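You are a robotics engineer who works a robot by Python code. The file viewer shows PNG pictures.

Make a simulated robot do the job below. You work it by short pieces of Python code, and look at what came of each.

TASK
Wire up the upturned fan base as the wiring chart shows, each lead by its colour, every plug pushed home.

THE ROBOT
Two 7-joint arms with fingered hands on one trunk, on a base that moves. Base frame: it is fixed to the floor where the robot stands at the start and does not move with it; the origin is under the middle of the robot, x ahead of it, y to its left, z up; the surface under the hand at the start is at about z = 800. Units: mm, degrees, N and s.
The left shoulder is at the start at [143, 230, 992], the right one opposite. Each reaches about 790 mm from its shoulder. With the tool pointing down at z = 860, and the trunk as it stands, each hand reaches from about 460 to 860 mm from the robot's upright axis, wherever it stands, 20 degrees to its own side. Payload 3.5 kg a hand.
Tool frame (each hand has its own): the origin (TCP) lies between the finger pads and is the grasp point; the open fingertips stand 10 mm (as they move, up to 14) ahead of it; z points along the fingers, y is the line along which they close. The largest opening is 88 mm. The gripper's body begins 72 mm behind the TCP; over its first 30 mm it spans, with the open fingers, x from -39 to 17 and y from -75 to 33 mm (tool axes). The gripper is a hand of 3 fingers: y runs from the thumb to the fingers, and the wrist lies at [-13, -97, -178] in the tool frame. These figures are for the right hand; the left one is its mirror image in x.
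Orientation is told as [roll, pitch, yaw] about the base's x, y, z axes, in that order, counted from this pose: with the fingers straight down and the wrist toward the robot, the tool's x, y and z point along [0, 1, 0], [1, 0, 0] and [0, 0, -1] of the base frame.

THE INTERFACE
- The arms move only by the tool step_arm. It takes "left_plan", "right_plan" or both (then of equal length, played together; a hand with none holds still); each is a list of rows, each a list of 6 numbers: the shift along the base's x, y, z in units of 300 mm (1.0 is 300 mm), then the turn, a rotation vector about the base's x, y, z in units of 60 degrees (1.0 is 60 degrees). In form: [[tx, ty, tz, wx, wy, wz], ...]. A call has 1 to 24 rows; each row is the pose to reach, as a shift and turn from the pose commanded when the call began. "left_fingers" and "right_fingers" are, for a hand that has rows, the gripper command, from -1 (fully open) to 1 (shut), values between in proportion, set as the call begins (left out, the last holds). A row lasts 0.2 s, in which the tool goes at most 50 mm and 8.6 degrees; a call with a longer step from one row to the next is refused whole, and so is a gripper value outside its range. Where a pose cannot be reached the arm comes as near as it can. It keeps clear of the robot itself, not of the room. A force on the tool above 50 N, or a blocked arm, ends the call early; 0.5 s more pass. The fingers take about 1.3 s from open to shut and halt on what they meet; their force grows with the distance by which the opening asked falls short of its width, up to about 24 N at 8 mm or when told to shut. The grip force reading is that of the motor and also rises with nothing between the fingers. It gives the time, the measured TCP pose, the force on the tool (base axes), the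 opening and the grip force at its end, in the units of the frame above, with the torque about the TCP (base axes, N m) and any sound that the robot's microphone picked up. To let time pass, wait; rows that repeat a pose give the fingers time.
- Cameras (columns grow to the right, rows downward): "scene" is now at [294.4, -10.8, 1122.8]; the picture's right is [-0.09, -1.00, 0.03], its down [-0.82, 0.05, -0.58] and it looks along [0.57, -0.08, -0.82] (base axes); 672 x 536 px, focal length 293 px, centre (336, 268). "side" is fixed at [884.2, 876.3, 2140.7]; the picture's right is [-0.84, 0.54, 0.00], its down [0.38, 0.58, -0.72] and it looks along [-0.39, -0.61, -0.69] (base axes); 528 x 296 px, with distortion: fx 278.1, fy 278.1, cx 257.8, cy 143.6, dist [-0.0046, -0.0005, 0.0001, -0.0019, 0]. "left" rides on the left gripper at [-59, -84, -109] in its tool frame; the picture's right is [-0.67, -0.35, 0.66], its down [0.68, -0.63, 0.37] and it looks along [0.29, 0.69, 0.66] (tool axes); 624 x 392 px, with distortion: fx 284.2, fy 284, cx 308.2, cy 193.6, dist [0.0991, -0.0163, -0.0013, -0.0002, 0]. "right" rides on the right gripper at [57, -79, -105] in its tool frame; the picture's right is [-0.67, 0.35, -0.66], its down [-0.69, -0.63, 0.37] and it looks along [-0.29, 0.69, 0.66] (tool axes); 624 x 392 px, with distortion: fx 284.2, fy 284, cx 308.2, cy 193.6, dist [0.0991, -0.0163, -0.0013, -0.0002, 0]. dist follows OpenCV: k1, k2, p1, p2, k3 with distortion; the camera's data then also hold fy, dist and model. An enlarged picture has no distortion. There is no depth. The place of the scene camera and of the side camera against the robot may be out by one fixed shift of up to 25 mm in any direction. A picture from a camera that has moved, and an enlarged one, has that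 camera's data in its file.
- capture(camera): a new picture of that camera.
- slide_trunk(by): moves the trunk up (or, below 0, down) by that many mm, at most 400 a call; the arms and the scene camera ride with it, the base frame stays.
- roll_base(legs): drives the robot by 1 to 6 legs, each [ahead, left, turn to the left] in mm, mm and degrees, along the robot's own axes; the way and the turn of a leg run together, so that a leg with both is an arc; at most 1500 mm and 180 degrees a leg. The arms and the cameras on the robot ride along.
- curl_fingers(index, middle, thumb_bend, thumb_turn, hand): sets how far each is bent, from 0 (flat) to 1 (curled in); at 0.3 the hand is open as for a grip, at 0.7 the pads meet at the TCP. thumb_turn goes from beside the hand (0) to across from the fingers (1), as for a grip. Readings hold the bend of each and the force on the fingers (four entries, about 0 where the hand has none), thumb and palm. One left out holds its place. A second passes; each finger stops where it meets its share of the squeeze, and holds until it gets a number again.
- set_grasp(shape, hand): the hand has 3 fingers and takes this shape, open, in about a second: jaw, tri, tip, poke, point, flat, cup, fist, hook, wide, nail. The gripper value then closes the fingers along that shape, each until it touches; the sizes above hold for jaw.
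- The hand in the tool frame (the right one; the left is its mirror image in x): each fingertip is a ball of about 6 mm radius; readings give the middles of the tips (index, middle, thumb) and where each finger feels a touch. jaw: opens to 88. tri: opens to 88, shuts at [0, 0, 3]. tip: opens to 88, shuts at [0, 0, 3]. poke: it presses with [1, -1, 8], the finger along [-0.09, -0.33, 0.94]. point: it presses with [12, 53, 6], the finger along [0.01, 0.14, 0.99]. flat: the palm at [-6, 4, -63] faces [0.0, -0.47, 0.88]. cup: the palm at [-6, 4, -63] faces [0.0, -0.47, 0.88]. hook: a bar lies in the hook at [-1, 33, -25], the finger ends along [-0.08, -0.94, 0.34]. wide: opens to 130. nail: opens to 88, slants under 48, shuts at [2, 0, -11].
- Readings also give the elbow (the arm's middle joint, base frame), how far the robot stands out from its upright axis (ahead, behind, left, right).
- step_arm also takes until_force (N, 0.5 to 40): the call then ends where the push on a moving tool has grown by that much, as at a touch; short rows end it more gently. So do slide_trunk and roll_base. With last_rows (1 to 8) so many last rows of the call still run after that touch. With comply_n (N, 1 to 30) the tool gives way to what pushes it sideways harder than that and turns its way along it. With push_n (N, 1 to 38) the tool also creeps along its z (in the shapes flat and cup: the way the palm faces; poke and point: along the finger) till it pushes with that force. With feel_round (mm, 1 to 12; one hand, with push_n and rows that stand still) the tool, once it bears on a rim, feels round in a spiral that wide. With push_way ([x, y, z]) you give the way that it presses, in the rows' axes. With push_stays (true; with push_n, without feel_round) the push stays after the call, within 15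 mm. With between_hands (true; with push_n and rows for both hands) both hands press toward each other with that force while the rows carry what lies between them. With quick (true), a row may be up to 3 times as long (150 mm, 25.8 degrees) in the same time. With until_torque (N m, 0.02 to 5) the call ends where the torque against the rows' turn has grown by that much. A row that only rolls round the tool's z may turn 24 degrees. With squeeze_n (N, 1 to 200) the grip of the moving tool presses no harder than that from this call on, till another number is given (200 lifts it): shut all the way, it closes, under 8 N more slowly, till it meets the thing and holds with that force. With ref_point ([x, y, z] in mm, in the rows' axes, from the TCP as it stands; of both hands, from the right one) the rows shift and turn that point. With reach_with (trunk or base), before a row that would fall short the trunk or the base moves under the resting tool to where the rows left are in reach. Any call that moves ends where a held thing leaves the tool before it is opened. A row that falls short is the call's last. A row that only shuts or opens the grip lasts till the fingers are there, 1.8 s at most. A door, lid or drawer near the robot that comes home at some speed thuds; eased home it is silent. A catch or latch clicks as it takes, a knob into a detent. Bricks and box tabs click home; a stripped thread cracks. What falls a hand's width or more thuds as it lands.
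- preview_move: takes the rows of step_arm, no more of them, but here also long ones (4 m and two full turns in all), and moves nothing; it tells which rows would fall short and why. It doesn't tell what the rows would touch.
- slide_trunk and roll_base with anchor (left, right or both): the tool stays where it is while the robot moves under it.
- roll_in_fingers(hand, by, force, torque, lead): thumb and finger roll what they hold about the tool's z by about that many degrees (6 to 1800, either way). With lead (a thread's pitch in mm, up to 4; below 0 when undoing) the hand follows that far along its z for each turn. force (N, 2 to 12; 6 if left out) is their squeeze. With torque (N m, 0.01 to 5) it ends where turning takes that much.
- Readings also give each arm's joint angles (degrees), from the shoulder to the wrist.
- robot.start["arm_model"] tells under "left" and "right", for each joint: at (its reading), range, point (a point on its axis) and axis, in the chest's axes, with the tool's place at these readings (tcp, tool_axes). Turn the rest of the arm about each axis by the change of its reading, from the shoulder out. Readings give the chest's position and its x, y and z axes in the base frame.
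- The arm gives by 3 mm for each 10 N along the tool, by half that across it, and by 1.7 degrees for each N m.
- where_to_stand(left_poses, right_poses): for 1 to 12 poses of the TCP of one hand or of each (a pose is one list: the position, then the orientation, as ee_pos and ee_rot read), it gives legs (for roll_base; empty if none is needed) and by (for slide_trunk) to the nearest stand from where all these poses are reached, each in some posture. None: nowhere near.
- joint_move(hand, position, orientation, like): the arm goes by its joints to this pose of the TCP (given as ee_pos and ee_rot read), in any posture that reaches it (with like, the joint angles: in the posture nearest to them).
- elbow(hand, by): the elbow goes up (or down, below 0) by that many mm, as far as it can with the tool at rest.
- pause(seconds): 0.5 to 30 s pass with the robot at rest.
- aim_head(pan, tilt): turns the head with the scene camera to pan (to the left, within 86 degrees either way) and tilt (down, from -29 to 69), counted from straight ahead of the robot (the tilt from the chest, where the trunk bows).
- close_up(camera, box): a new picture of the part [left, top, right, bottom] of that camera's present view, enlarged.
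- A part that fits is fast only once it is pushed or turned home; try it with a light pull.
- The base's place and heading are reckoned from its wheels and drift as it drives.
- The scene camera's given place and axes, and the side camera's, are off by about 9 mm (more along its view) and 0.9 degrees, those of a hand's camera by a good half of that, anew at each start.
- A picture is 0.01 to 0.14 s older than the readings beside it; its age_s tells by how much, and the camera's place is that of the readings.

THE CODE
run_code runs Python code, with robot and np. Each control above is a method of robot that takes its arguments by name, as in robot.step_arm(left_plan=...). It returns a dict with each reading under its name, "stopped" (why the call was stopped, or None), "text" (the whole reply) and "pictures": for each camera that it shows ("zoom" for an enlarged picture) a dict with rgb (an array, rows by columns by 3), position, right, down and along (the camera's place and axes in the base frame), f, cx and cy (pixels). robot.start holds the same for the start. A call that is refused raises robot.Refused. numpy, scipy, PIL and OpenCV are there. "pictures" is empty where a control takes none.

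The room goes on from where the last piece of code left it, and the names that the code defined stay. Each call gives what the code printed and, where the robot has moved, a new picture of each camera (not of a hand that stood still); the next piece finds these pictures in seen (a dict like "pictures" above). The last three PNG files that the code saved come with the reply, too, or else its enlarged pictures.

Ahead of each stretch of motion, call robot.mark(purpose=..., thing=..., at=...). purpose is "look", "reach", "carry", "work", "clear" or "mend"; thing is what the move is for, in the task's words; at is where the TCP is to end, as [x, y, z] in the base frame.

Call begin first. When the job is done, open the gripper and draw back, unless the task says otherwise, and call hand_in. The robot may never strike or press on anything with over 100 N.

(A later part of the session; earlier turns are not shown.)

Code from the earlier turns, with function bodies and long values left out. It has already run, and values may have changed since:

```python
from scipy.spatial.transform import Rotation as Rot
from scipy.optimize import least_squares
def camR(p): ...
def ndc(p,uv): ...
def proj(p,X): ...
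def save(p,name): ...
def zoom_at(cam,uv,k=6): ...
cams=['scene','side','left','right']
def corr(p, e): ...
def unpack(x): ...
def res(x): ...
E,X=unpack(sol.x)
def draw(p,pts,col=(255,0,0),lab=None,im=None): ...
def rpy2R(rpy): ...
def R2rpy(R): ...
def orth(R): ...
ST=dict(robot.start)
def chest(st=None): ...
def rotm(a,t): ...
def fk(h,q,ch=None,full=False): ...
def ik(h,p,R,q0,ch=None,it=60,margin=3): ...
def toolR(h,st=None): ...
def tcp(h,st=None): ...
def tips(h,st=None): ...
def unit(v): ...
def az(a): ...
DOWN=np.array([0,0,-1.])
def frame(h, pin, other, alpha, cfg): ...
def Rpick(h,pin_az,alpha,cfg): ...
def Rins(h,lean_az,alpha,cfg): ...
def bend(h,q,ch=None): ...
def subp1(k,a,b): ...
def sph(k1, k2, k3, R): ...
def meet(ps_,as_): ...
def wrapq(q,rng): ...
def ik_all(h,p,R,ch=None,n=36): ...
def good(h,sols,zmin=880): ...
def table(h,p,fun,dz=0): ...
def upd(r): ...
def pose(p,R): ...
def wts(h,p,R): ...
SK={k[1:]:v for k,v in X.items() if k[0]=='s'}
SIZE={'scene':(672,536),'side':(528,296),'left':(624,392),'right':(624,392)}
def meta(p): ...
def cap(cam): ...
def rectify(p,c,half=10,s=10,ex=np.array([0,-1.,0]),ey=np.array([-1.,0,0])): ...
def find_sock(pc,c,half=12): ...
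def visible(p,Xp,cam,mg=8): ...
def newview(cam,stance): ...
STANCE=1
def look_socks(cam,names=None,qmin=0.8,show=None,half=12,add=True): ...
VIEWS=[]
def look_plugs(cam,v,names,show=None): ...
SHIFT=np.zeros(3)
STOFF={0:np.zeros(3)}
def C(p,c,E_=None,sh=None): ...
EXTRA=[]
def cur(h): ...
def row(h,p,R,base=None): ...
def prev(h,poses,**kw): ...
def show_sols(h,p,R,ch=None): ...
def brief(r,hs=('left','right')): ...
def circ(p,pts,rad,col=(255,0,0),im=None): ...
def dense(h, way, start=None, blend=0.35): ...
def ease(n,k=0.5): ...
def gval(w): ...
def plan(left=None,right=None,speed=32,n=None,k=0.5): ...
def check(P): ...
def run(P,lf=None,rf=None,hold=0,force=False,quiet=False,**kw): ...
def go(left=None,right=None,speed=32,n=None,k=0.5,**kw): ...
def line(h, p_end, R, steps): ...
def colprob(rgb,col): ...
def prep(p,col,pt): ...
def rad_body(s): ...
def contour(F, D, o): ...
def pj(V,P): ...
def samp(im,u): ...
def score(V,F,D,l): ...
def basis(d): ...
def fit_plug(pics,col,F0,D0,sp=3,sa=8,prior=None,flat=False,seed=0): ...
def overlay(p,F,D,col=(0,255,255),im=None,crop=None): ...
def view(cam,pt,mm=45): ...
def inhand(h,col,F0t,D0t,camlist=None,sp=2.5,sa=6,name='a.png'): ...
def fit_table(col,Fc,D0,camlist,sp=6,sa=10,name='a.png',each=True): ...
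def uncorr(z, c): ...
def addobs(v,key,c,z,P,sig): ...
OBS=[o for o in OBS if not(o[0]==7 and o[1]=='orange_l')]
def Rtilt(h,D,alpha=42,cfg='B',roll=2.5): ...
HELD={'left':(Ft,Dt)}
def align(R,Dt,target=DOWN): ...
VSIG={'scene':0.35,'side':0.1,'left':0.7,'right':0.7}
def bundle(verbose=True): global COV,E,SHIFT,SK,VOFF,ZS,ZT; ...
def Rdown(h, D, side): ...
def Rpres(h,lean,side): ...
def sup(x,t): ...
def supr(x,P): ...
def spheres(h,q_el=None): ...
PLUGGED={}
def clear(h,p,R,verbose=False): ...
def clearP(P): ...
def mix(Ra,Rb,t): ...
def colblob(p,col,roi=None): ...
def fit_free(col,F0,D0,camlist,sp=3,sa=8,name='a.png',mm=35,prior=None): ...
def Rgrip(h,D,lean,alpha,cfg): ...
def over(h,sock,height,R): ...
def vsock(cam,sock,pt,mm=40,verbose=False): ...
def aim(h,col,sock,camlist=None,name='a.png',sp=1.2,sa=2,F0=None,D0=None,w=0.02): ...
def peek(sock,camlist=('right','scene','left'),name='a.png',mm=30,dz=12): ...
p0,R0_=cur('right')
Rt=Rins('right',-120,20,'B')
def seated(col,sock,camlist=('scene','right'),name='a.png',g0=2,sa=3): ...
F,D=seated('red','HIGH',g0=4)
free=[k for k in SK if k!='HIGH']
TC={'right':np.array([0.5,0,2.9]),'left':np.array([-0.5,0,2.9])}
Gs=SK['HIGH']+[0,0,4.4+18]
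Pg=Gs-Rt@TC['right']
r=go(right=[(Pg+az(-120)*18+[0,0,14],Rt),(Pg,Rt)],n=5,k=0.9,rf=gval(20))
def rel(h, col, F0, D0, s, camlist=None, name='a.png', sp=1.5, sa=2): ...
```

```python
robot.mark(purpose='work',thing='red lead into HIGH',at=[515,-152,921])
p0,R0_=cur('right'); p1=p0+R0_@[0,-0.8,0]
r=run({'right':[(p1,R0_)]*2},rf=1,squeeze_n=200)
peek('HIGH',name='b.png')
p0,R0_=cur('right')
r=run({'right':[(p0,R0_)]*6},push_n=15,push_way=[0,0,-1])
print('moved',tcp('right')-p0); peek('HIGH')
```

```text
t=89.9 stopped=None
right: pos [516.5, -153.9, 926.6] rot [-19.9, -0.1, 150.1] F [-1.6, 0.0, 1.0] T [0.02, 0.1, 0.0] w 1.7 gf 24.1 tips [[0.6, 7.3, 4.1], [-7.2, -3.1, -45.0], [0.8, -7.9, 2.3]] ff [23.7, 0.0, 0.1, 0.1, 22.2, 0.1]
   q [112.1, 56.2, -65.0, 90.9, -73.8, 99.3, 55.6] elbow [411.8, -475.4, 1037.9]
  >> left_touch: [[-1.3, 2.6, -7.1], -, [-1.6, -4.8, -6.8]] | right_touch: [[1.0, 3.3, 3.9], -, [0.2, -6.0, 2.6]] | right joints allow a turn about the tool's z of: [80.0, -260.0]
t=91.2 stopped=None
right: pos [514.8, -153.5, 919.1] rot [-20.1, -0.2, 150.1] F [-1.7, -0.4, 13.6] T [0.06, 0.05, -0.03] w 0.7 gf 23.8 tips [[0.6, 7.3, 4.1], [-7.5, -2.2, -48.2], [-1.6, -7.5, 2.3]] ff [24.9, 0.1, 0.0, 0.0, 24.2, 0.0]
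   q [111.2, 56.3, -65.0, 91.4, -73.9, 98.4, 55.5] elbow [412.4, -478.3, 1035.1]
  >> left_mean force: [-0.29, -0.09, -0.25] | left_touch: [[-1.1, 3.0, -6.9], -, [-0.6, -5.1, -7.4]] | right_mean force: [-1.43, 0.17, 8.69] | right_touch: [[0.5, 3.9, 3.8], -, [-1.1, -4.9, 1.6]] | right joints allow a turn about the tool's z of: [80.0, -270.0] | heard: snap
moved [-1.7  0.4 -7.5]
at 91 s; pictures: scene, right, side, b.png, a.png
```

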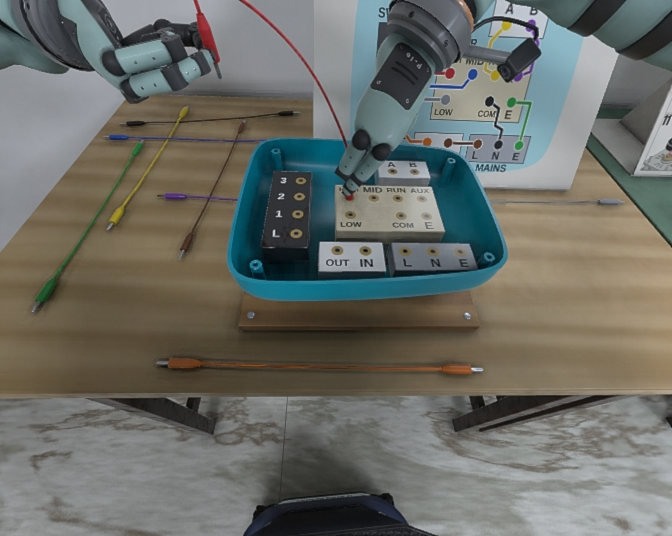

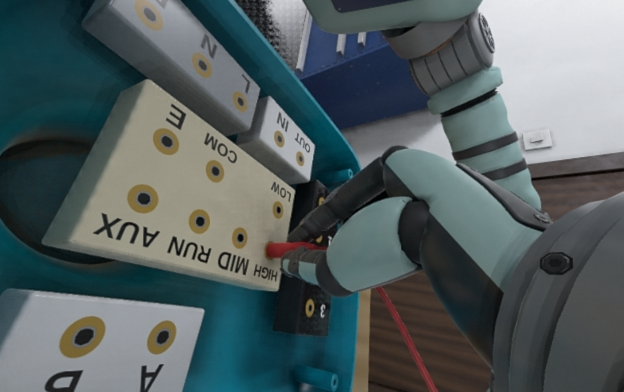

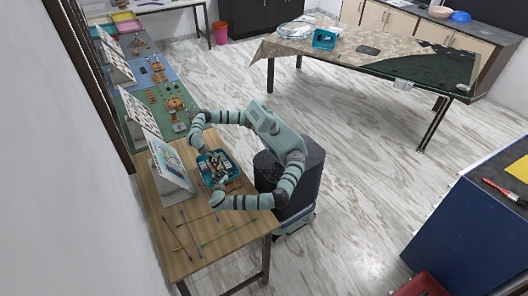

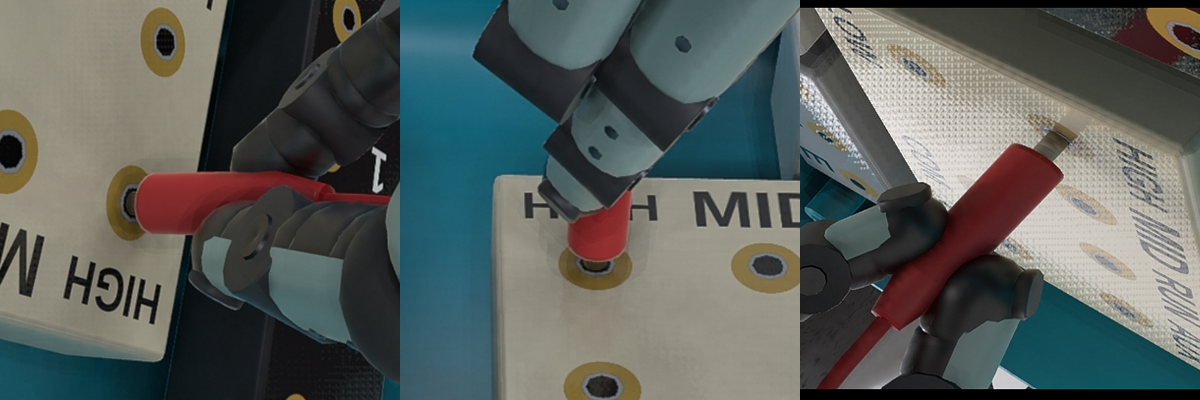

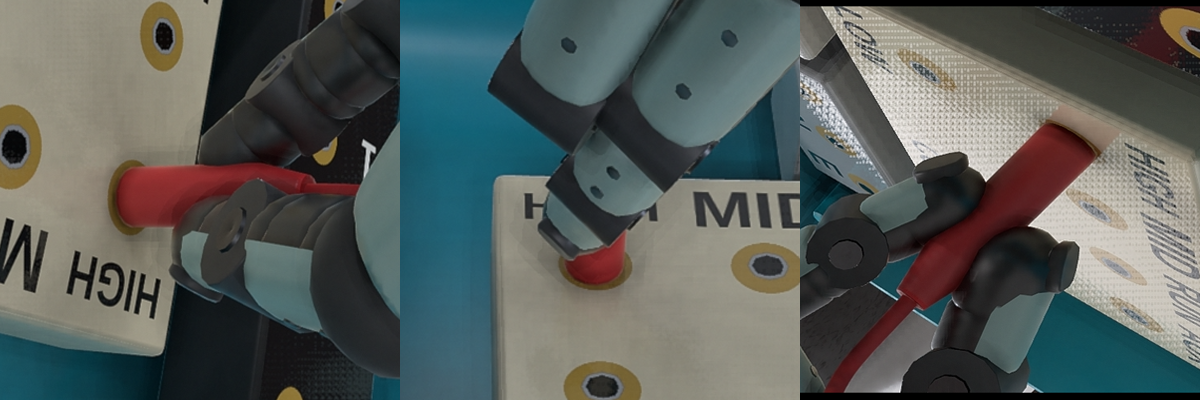

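```python
p0,R0_=cur('right')
r=run({'right':[(p0,R0_)]*5},push_n=3,push_way=[0,0,1]); print('moved',tcp('right')-p0); peek('HIGH',name='b.png')
p=C(cap('scene'),'scene'); pL,RL=cur('left')
F0=pL+RL@np.array([-6,0,-6]); D0=RL@unit([-1,0.05,0.1])
FL,DL=fit_free('red',F0,D0,['scene','left'],sp=2.5,sa=10); HELD['left']=(RL.T@(FL-pL),RL.T@DL); print(HELD['left'])
save(circ(view('scene',F0,40),tips('left'),5),'c.png')
```

```text
t=92.6 stopped=None
right: pos [517.1, -152.7, 925.4] rot [-20.0, -0.1, 150.1] F [-0.3, -0.1, 0.2] T [-0.02, -0.02, 0.0] w 0.4 gf 24.0 tips [[0.6, 7.3, 4.1], [-7.5, -2.2, -48.2], [4.0, -8.5, 1.9]] ff [22.1, 0.0, 0.0, 0.0, 21.9, 0.1]
   q [112.0, 56.3, -64.9, 91.2, -73.9, 99.1, 55.8] elbow [412.1, -475.6, 1036.7]
  >> left_mean force: [-0.01, -0.14, -0.18] | left_touch: [[-1.7, 3.4, -7.2], -, [-1.2, -5.4, -7.2]] | right_mean force: [-0.53, 0.99, 1.23] | right_touch: [[1.5, 4.0, 4.2], -, [3.0, -4.6, 1.8]] | right joints allow a turn about the tool's z of: [80.0, -260.0]
moved [2.3 0.8 6.3]
red front [ 558.    -39.18 1011.24] dir [ 0.11 -0.03 -0.99] tilt 6.6 [0.88, 0.21]
(array([-9.12, -2.97, -6.3 ]), array([-0.99, -0.08, -0.07]))
at 93 s; pictures: scene, right, side, b.png, a.png, c.png
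```

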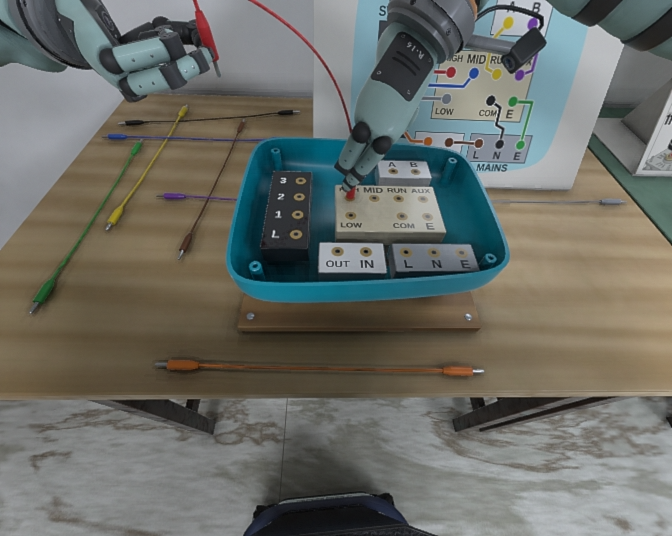

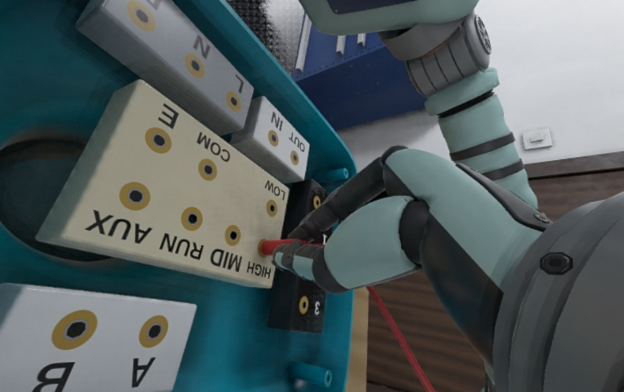

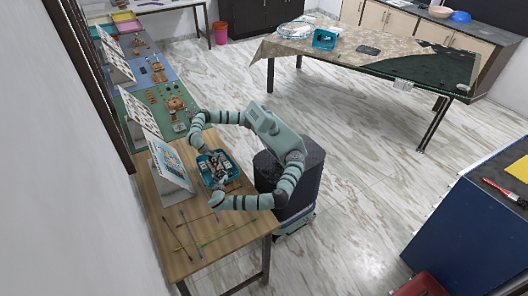

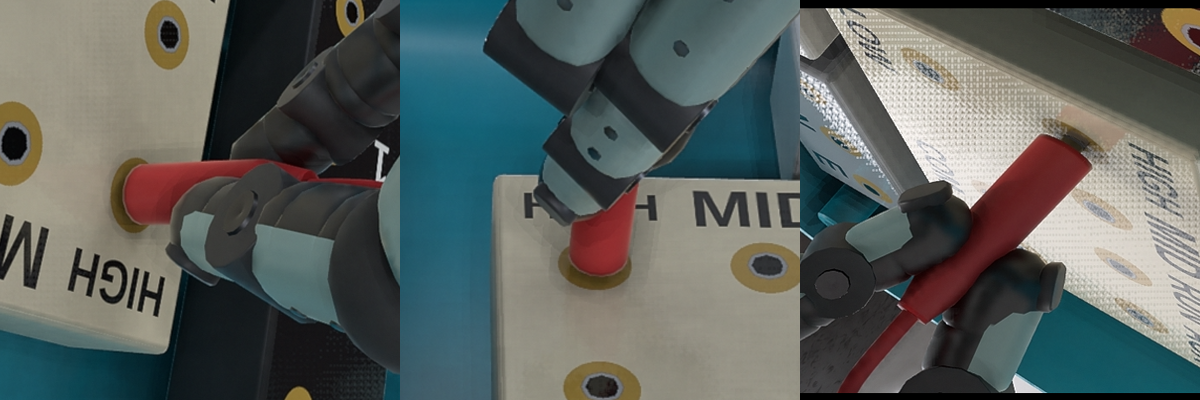

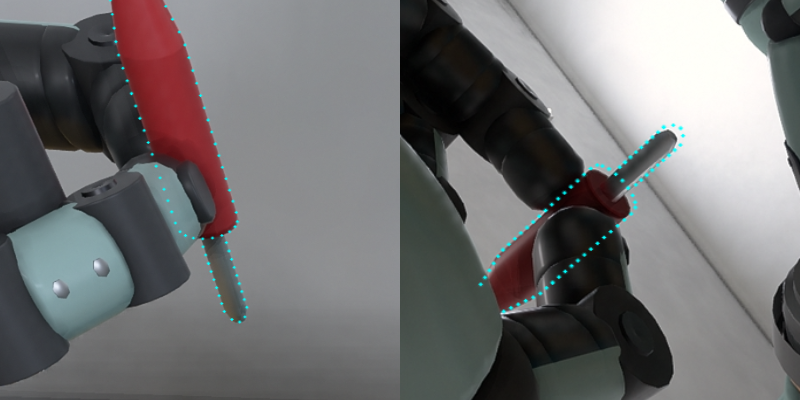

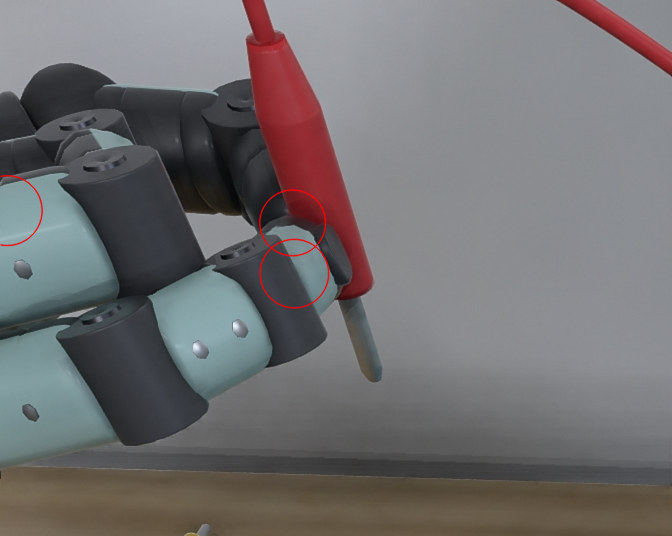

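```python
robot.mark(purpose='work',thing='red lead into HIGH',at=[515,-152,921])
p0,R0_=cur('right')
r=run({'right':[(p0+[-1.0,0,-s],R0_) for s in np.arange(1,13,1.0)]},until_force=12)
print('moved',tcp('right')-p0); peek('HIGH',name='b.png')
```

```text
t=95.4 stopped=None
right: pos [513.6, -152.4, 918.2] rot [-20.0, -0.3, 150.1] F [-3.7, 0.6, 10.6] T [0.02, 0.14, -0.08] w 1.0 gf 24.0 tips [[1.7, 3.9, 2.9], [-7.5, -2.2, -48.2], [-4.9, -7.8, 2.4]] ff [27.2, 0.0, 0.1, 0.1, 23.9, 0.0]
   q [111.0, 56.3, -64.9, 91.7, -73.9, 98.4, 55.8] elbow [413.8, -478.5, 1033.7]
  >> left_touch: [[-1.3, 3.2, -7.7], -, [-2.0, -4.5, -7.1]] | right_touch: [[1.0, 3.3, 3.4], -, [-3.6, -5.2, 0.9]] | right joints allow a turn about the tool's z of: [80.0, -270.0]
moved [-3.5  0.3 -7.2]
at 95 s; pictures: scene, right, side, b.png
```

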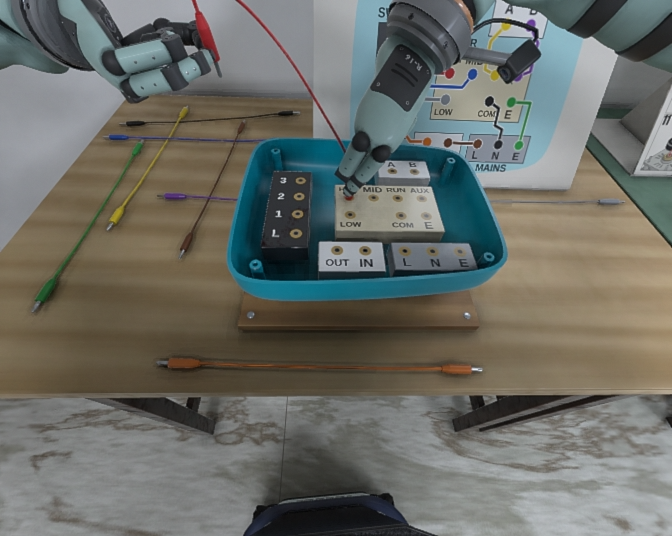

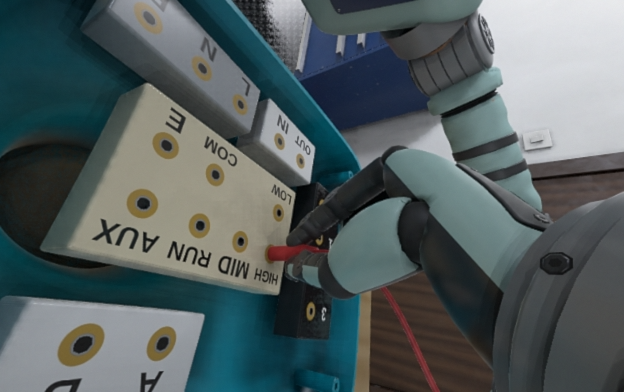

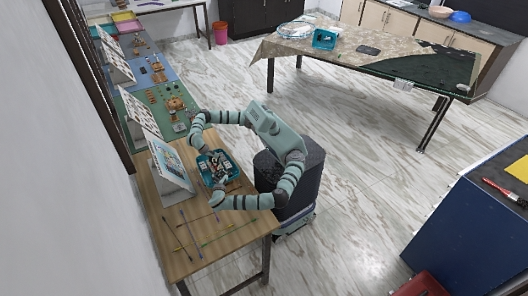

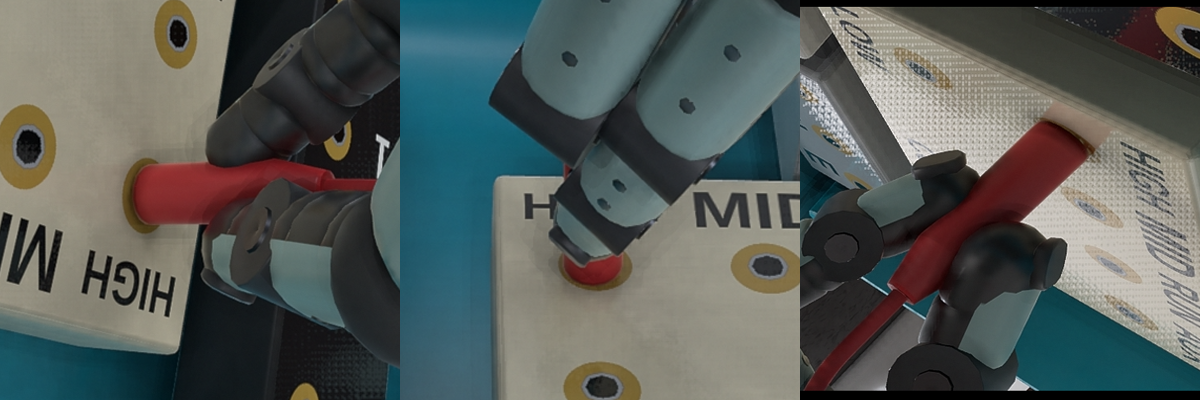

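```python
robot.mark(purpose='clear',thing='red lead',at=[505,-170,950])
p0,R0_=cur('right')
r=run({'right':[(p0+[0.8,0,1.5],R0_),(p0+[1.5,0,3.5],R0_),(p0+[1.5,0,5],R0_)]},rf=gval(22),quiet=True)
r=go(right=[(p0+az(-120)*25+[0,0,25],Rt),([500,-150,1000],Rt)],n=5)
F,D=seated('red','HIGH',g0=0.5); peek('HIGH',name='b.png')
```

```text
t=98.3 stopped=None
right: pos [498.7, -149.7, 1000.5] rot [-20.1, -0.1, 150.1] F [0.5, 0.4, -0.1] T [0.04, 0.01, -0.04] w 19.8 gf 0.1 tips [[-0.4, 17.1, 3.2], [-6.3, -2.8, -40.4], [-0.7, -18.0, 2.7]] ff [0.0, 0.1, 0.1, 0.0, 0.0, 0.0]
   q [119.8, 56.5, -62.2, 88.4, -72.2, 106.3, 58.0] elbow [407.6, -466.9, 1071.3]
  >> left_touch: [[-1.4, 2.6, -6.7], -, [-0.9, -5.6, -6.7]] | right joints allow a turn about the tool's z of: [80.0, -270.0]
HIGH front - socket [0.13 0.13 0.46] dir [-0.   -0.01 -1.  ] tilt 0.4 [0.77, 0.71]
at 98 s; pictures: scene, right, side, a.png, b.png
```

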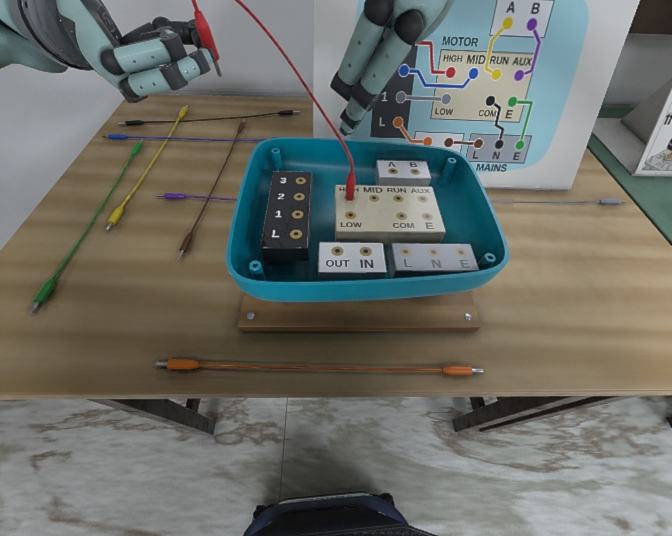

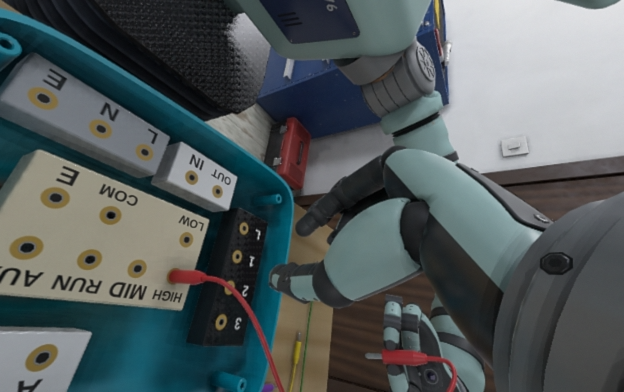

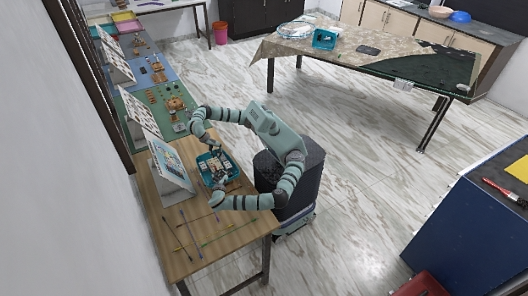

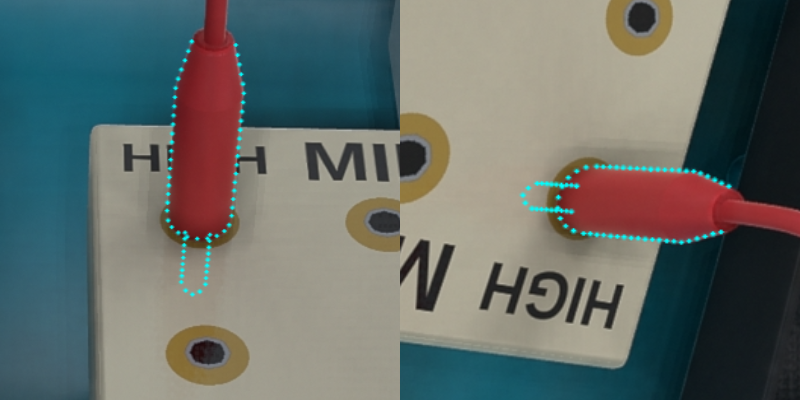

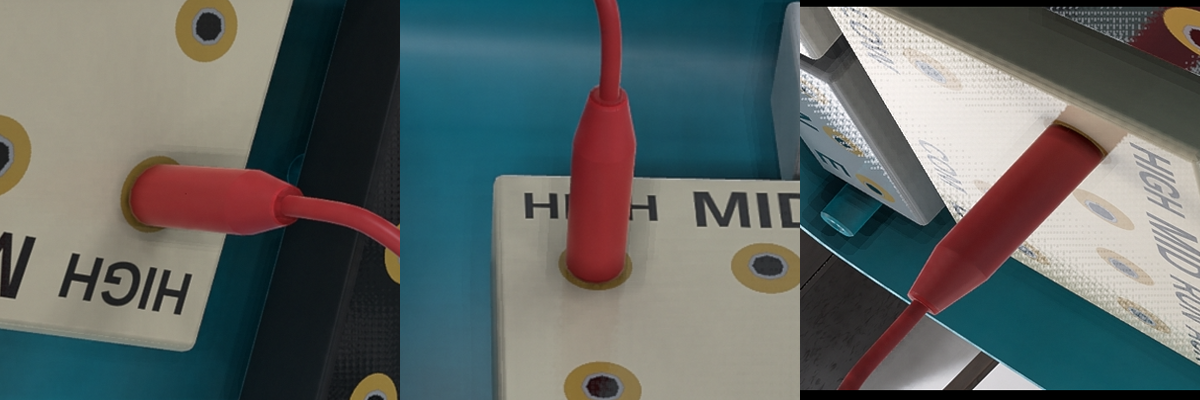

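```python
FL,DL=fit_free('red',FL,DL,['scene','right'],sp=2,sa=6)
Rg=Rgrip('right',DL,-140,20,'B'); Gh=FL-DL*19.5; Pg=Gh-Rg@TC['right']
robot.mark(purpose='reach',thing='red lead',at=[float(v) for v in Pg])
P=plan(right=[(Pg+az(-140)*35+[0,0,12],Rg),(Pg,Rg)],k=0.9,speed=22); print(check(P),clearP(P))
r=run(P,rf=gval(20))
F2,D2,g=rel('right','red',FL,DL,19.5,name='b.png')
save(circ(view('scene',Gh,40),tips('right'),5),'c.png')
```

```text
red front [ 555.42  -40.06 1012.5 ] dir [ 0.14 -0.06 -0.99] tilt 8.5 [0.84, 1.04]
every row is in reach {'right': (96.6, 'plugs', 'thumb')}
t=100.2 stopped=None
right: pos [553.3, -38.4, 1035.1] rot [-23.8, 7.8, 130.1] F [1.0, -1.6, 1.2] T [0.02, 0.02, 0.01] w 17.3 gf 0.1 tips [[0.2, 14.2, 2.6], [-6.3, -2.8, -40.4], [0.2, -17.0, 3.3]] ff [0.1, 0.0, 0.0, 0.0, 0.0, 0.1]
   q [131.1, 39.3, -66.4, 72.1, -82.3, 93.4, 80.9] elbow [421.1, -370.0, 1111.5]
  >> left_touch: [[-2.1, 2.3, -7.1], [11.8, 14.5, -22.1], [-3.3, -4.8, -6.8]] | right_touch: [[1.4, 22.4, -0.6], -, -] | right joints allow a turn about the tool's z of: [60.0, -110.0]
grip point in tool [3.07 1.41 2.21] dir [0.34 0.02 0.94] q [0.64, 0.75] world front [ 553.74  -39.8  1012.36]
at 100 s; pictures: scene, right, side, a.png, b.png, c.png
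```

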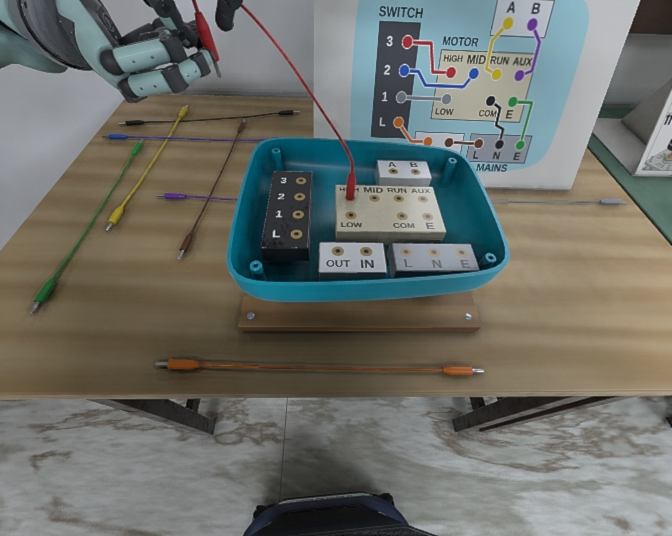

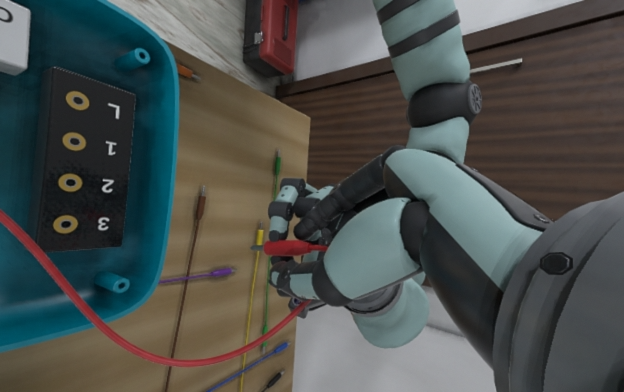

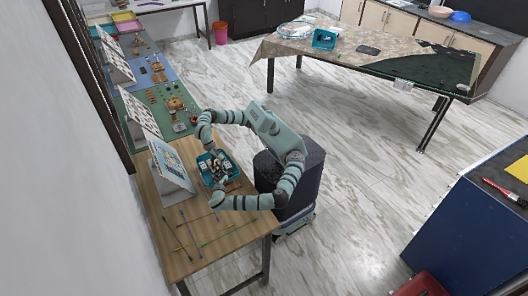

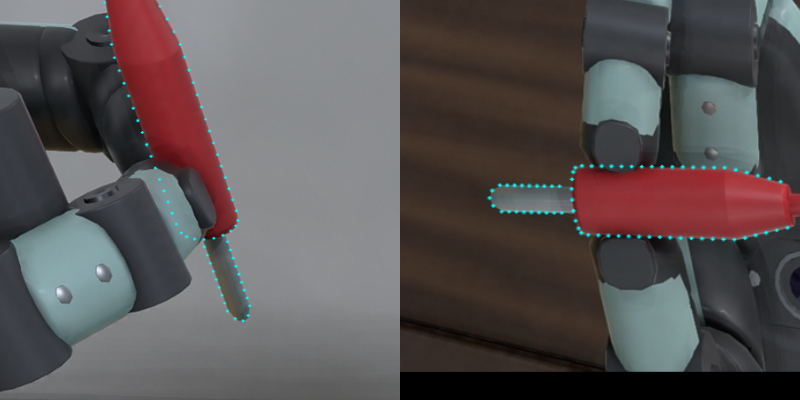

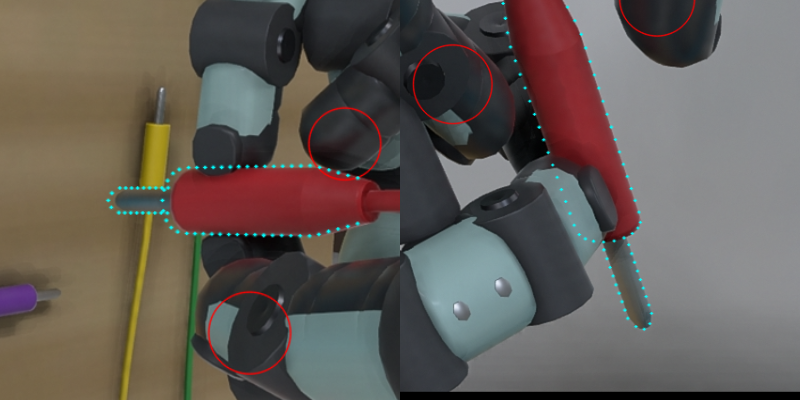

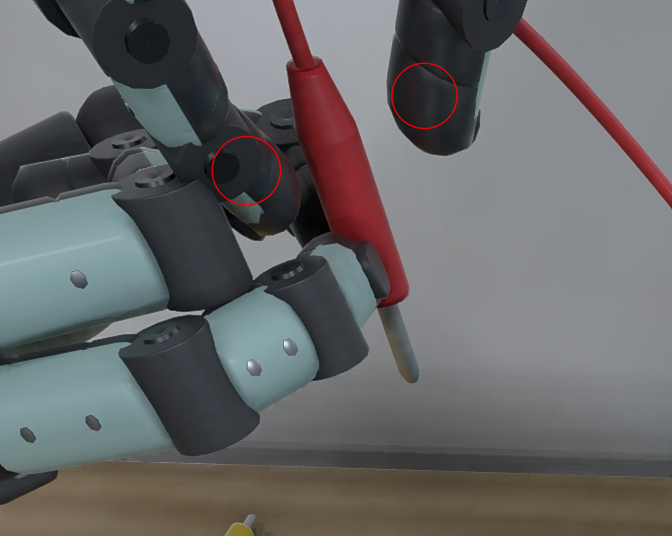

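```python
def bundle(verbose=True):
    global E,SHIFT,SK,ZT,ZS,COV,VOFF
    keys=sorted({o[1] for o in OBS}); nv=len(VIEWS); sts=sorted({s for c,s in VIEWS if s!=STANCE})
    ki={k:i for i,k in enumerate(keys)}; fr=np.array([k[0]=='#' for k in keys])
    vi=np.array([o[0] for o in OBS]); ci=np.array([cams.index(VIEWS[o[0]][0]) for o in OBS]); st=np.array([VIEWS[o[0]][1] for o in OBS])
    Rs=np.array([camR(o[2]) for o in OBS]); Ps=np.array([o[2]['position'] for o in OBS],float)
    nd=np.array([ndc(o[2],o[3])[0] for o in OBS]); w=np.array([o[2]['f']/o[4] for o in OBS])
    fi=np.array([ki[o[1]] for o in OBS]); iss=np.array([k[0]=='s' for k in keys])
    n0=29; n1=n0+3*len(sts); n2=n1+2*len(keys); n3=n2+fr.sum(); vs_=np.array([[VSIG[c]]*3+[0.06]*3 for c,s in VIEWS])
    def un(x):
        Ea=x[:24].reshape(4,6); sh=x[24:27]; XY=x[n1:n2].reshape(-1,2); Xa=np.c_[XY,np.where(iss,x[28],x[27])]; Xa[fr,2]=x[n2:n3]
        return Ea,sh,x[n0:n1].reshape(-1,3),Xa,x[n3:].reshape(-1,6)
    def f(x):
        Ea,sh,So,Xa,V=un(x); Xo=Xa[fi].copy()
        for j,s in enumerate(sts):
            m=(st==s)&(ci!=1); a=np.radians(So[j,2]); d=Xo[m,:2]
            Xo[m,:2]=d@np.array([[np.cos(a),np.sin(a)],[-np.sin(a),np.cos(a)]])+So[j,:2]
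        e=Ea[ci]+V[vi]; pos=Ps+np.einsum('nij,nj->ni',Rs,e[:,:3])+sh*(ci<2)[:,None]
        R=Rs@Rot.from_rotvec(np.radians(e[:,3:])).as_matrix(); c=np.einsum('nji,nj->ni',R,Xo-pos)
        r=(c[:,:2]/c[:,2:]-nd)*w[:,None]
        pri=np.r_[(Ea[:2]/[5,5,9,.6,.6,.6]).ravel(),(Ea[2:]/[4,4,10,.35,.35,.35]).ravel(),sh/10,(So/[3,3,0.3]).ravel(),(V/vs_).ravel()]
        Xd={k:Xa[i] for k,i in ki.items()}
        return np.r_[r.ravel(),pri,[v for g in EXTRA for v in g(x[27],x[28],Xd)]]
    x0=np.r_[np.concatenate([E[c] for c in cams]),SHIFT,ZT,ZS,np.concatenate([STOFF.get(s,np.zeros(3)) for s in sts]+[np.zeros(0)]),np.concatenate([X[k][:2] for k in keys]),[X[k][2] for k in keys if k[0]=='#'],np.zeros(6*nv)]
    s=least_squares(f,x0,loss='soft_l1',f_scale=2,x_scale='jac',max_nfev=25)
    Ea,sh,So,Xa,V=un(s.x); E={c:Ea[i].copy() for i,c in enumerate(cams)}; SHIFT=sh.copy(); ZT,ZS=s.x[27:29]; VOFF=V
    for j,t in enumerate(sts): STOFF[t]=So[j].copy()
    for k,i in ki.items(): X[k]=Xa[i].copy()
    SK={k[1:]:v for k,v in X.items() if k[0]=='s'}
    COV=np.linalg.inv(s.jac.T@s.jac); sd_=np.sqrt(np.diag(COV)); r=s.fun[:2*len(OBS)].reshape(-1,2)
    if verbose:
        print('rms',r.std().round(2),'n',len(OBS),'worst',[(VIEWS[OBS[i][0]][0],OBS[i][0],OBS[i][1],round(float(np.hypot(*r[i])),1)) for i in np.argsort(-np.hypot(*r.T))[:3]])
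        for i,c in enumerate(cams): print(c,E[c],'+-',sd_[6*i:6*i+3])
        print('scene at',C(seen['scene'],'scene')['position'],'zplug %.1f zsock %.1f +- %.1f'%(ZT,ZS,sd_[28]),'HIGH',SK['HIGH'],'pitch %.2f'%(np.linalg.norm(SK['HIGH']-SK['AUX'])/3))
NF=[0]
def addplug(col,F0,D0,camlist,views=None,name='a.png',qmin=0.45):
    NF[0]+=1; key='#%d'%NF[0]; ims=[]; got=[]
    for c in camlist:
        z=view(c,F0-D0*8,30)
        if z is None: continue
        v_=unit(F0-z['position'])
        F,D,q=fit_plug([z],col,F0,D0,2,3,prior=lambda F,D:0.01*((F-F0)@v_)**2+0.01*np.degrees((D-D0)@v_)**2)
        ims.append(overlay(z,F,D,crop=28)); print(c,q,'along view %.1f'%((F-F0)@v_),'across',F-F0-v_*((F-F0)@v_))
        if q[0]>qmin: got.append((c,z,F))
    if len(got)>1:
        X[key]=np.array(F0)
        for c,z,F in got: addobs((views or {}).get(c) if (views or {}).get(c) is not None else newview(c,STANCE),key,c,z,F,1.5)
    if name: save(np.hstack(ims),name)
vs,_=look_socks('scene',[k for k in SK if k not in PLUGGED],qmin=0.9); vr,o=look_socks('right',[k for k in SK if k not in PLUGGED],qmin=0.9); print(o)
addplug('red',F2,D2,['scene','right','left'],{'scene':vs,'right':vr})
print(C(seen['scene'],'scene')['position']); bundle(); print([(i,VIEWS[i][0],np.round(VOFF[i,:3],1).tolist()) for i in range(len(VIEWS))])
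save(circ(view('scene',Gh,40),tips('right'),5),'c.png')
```

```text
{'3': (array([-1.88,  0.98]), 0.98), '2': (array([-1.99,  0.99]), 0.98), '1': (array([-2.07,  1.02]), 0.98), 'SL': (array([-2.16,  1.03]), 0.98)}
scene [0.77] along view 0.8 across [-0.01 -0.01 -0.04]
right [0.93] along view 0.6 across [0.01 0.77 0.82]
left [0.49] along view 1.0 across [ 1.19 -0.44  0.8 ]
[ 280.84 -111.98 1110.9 ]
rms 0.28 n 316 worst [('left', 2, 'purple_l', 2.4), ('scene', 0, 'brown_n', 1.8), ('left', 10, 'brown_n', 1.5)]
scene [ -2.19   6.33 -11.63  -0.19  -0.29  -0.42] +- [4.02 4.71 5.74]
side [-5.09  3.2   1.53  0.27 -0.02  0.4 ] +- [4.7  4.53 5.17]
left [-6.05  2.74  7.21  0.14  0.02  0.33] +- [0.5  0.48 0.64]
right [  2.31  -3.17 -19.4   -0.24   0.22  -0.02] +- [0.57 0.51 0.56]
scene at [ 280.69 -111.99 1111.01] zplug 804.5 zsock 900.3 +- 0.4 HIGH [ 516.54 -152.13  900.27] pitch 26.01
[(0, 'scene', [0.0, -0.1, 0.1]), (1, 'side', [-0.0, 0.0, 0.0]), (2, 'left', [0.1, 0.4, -1.6]), (3, 'right', [-0.0, -0.4, 0.3]), (4, 'scene', [0.2, 0.0, 0.0]), (5, 'right', [-0.3, -0.6, -0.1]), (6, 'left', [-0.1, 0.5, 0.1]), (7, 'left', [0.0, 0.0, -0.0]), (8, 'scene', [-0.1, -0.0, 0.0]), (9, 'left', [-0.5, 0.3, 0.2]), (10, 'left', [0.1, -0.0, 1.3]), (11, 'scene', [0.0, 0.0, -0.1]), (12, 'right', [0.5, 0.1, -0.3]), (13, 'scene', [-0.0, 0.0, -0.0]), (14, 'left', [0.0, -0.8, -0.2]), (15, 'right', [0.7, -0.2, 0.0]), (16, 'scene', [-0.0, 0.0, -0.0]), (17, 'scene', [-0.0, 0.1, -0.1]), (18, 'right', [-0.8, 1.3, -0.0]), (19, 'left', [0.2, -0.4, 0.0])]
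at 100 s; pictures: a.png, c.png
```

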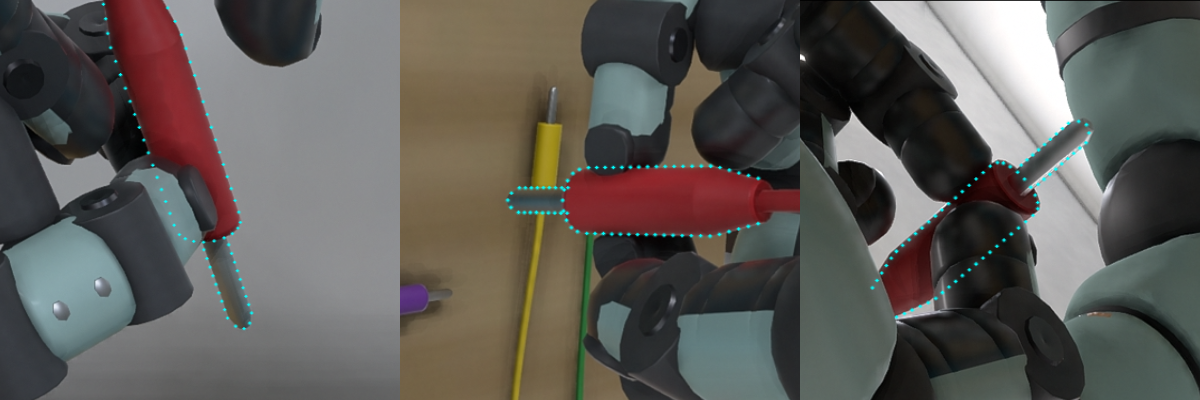

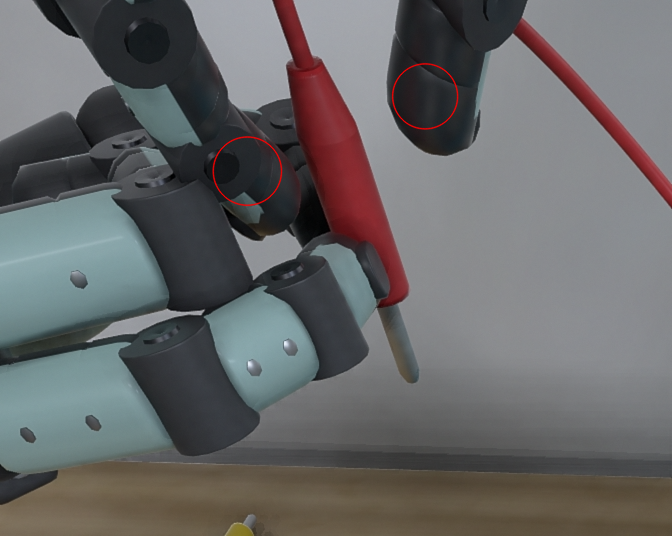

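```python
LOC={}
_upd0=upd
def upd(r):
    LOC.clear(); return _upd0(r)
def applyloc(z,cam):
    if cam not in LOC: return z
    t,Rr=LOC[cam]; z=dict(z); z['position']=z['position']+t; z['right'],z['down'],z['along']=(Rr@camR(z)).T; return z
def loc(cam,verbose=True,add=False):
    LOC.pop(cam,None); p=C(cap(cam),cam); zs_=[]; ob=[]
    for k in SK:
        if k in PLUGGED: continue
        u=visible(p,SK[k],cam)
        if u is None or unit(p['position']-SK[k])[2]<0.3: continue
        z=None
        for zz in zs_:
            w=proj(zz,SK[k])[0]; mg=9*zz['f']/np.linalg.norm(SK[k]-zz['position'])
            if mg<w[0]<zz['rgb'].shape[1]-mg and mg<w[1]<zz['rgb'].shape[0]-mg: z=zz;break
        if z is None: z=C(zoom_at(cam,u,4 if cam=='scene' else 2.5),cam); zs_.append(z)
        Xs,q,_=find_sock(z,SK[k],12)
        if q>0.88: ob.append((SK[k],unit(Xs-z['position']),k,z,Xs))
    if not ob:
        if verbose: print(' loc',cam,'no sockets')
        return
    o=p['position']; Xs=np.array([b[0] for b in ob]); d=np.array([b[1] for b in ob]); s0=0.9 if cam!='scene' else 0.4
    def f(x):
        dd=Rot.from_rotvec(np.radians(x[3:])).apply(d); return np.r_[np.cross(Xs-o-x[:3],dd).ravel()/0.1,x[:3]/s0,x[3:]/0.08]
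    s=least_squares(f,np.zeros(6),loss='soft_l1',f_scale=2); LOC[cam]=(s.x[:3],Rot.from_rotvec(np.radians(s.x[3:])).as_matrix(),)
    LOC[cam+'_o']=o
    if add:
        v=newview(cam,STANCE)
        for S_,dd,k,z,Xq in ob: addobs(v,'s'+k,cam,z,Xq,0.7)
    if verbose: print(' loc',cam,len(ob),'sockets: shift',s.x[:3],'turn',s.x[3:])
def view(cam,pt,mm=45):
    p=applyloc(C(cap(cam),cam),cam); u=visible(p,pt,cam,2)
    if u is None: return None
    d=(pt-p['position'])@p['along']; k=float(np.clip(SIZE[cam][1]/(2*mm*p['f']/d),1.5,6))
    return applyloc(C(zoom_at(cam,u,k),cam),cam)
def cur(h):
    p,R=tcp(h),toolR(h)
    if h in LOC:
        t,Rr=LOC[h]; o=LOC[h+'_o']; return o+t+Rr@(p-o),Rr@R
    return p,R
def tipsw(h):
    p,R=cur(h); return p+np.array(ST[h+'_fingertips'])@R.T
def rel(h,col,F0,D0,s,camlist=None,name='a.png',sp=1.5,sa=2,doloc=True):
    camlist=camlist or [h,'scene']
    if doloc:
        for c in camlist:
            if c!='side' and c not in LOC: loc(c)
    p,R=cur(h); zs_=[z for z in(view(c,F0-D0*10,30) for c in camlist) if z is not None]
    F,D,q=fit_plug(zs_,col,F0,D0,sp,sa); 
    save(np.hstack([overlay(z,F,D,crop=28,im=circ(z,tipsw(h)[[0,2]],5)) for z in zs_]),name)
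    g=R.T@(F-D*s-p); print('grip point in tool',g,'dir',R.T@D,'q',q,'world front',F,'dir',D); return F,D,g
F2,D2,g=rel('right','red',F2,D2,19.5,name='b.png')
```

```text
loc right 4 sockets: shift [ 1.39 -0.49 -0.42] turn [-0.02 -0.04 -0.01]
 loc scene 17 sockets: shift [-0.06  0.08 -0.04] turn [-0.   -0.    0.01]
grip point in tool [2.02 2.08 2.73] dir [0.34 0.02 0.94] q [0.91, 0.78] world front [ 555.69  -39.03 1011.78] dir [ 0.13 -0.04 -0.99]
at 100 s; pictures: b.png
```

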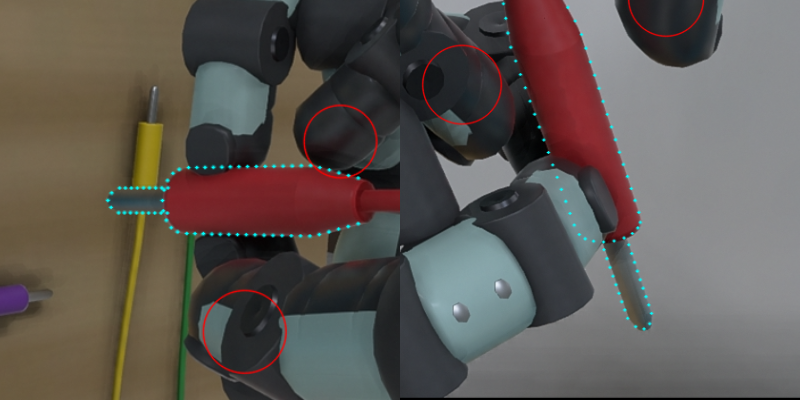

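```python
p0,R0_=cur('right'); p1=p0+R0_@(g-TC['right'])*[1,1,1]
r=run({'right':[(p0+(p1-p0)*0.6,R0_),(p1,R0_),(p1,R0_)]},rf=1,squeeze_n=14); brief(r,['left'])
F2,D2,g=rel('right','red',F2,D2,19.5,name='b.png')
```

```text
t=101.3 stopped=None
right: pos [550.3, -37.4, 1033.1] rot [-23.8, 7.8, 130.0] F [0.7, -1.1, 0.5] T [-0.01, -0.04, 0.02] w 2.4 gf 14.0 tips [[0.9, 6.3, 2.9], [-7.6, -3.0, -42.0], [0.0, -9.3, 2.8]] ff [10.0, 0.0, 0.0, 0.1, 11.3, 0.0]
   q [131.1, 39.4, -66.3, 72.9, -82.3, 93.0, 81.8] elbow [418.8, -371.2, 1109.0]
  >> left_touch: [[-1.0, 3.0, -8.4], -, [-2.0, -4.7, -6.3]] | right_touch: [[0.5, 2.8, 3.9], -, [-0.7, -5.1, 3.3]] | right joints allow a turn about the tool's z of: [60.0, -110.0]
t=101.3 stopped=None
left: pos [553.2, -46.1, 1021.4] rot [96.2, 1.7, -175.3] F [-0.5, 0.0, -1.0] T [-0.05, -0.02, 0.03] w 1.8 gf 5.5 tips [[-3.0, 6.6, -9.8], [6.2, -1.7, -48.2], [-2.2, -9.1, -9.8]] ff [5.7, 0.1, 0.1, 0.1, 4.8, 0.0]
   q [113.6, 65.8, -88.1, 80.0, -14.2, 103.1, -43.5] elbow [388.8, 290.0, 1044.1]
  >> left_touch: [[-1.0, 3.0, -8.4], -, [-2.0, -4.7, -6.3]] | right_touch: [[0.5, 2.8, 3.9], -, [-0.7, -5.1, 3.3]] | right joints allow a turn about the tool's z of: [60.0, -110.0]
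 loc right 4 sockets: shift [ 0.16  0.49 -0.19] turn [ 0.01 -0.   -0.  ]
 loc scene 17 sockets: shift [-0.09  0.08 -0.06] turn [-0.   -0.    0.01]
grip point in tool [-0.95 -1.65  2.33] dir [ 0.41 -0.07  0.91] q [0.72, 0.6] world front [ 555.46  -40.4  1012.35] dir [ 0.12 -0.17 -0.98]
at 101 s; pictures: scene, right, side, b.png
```

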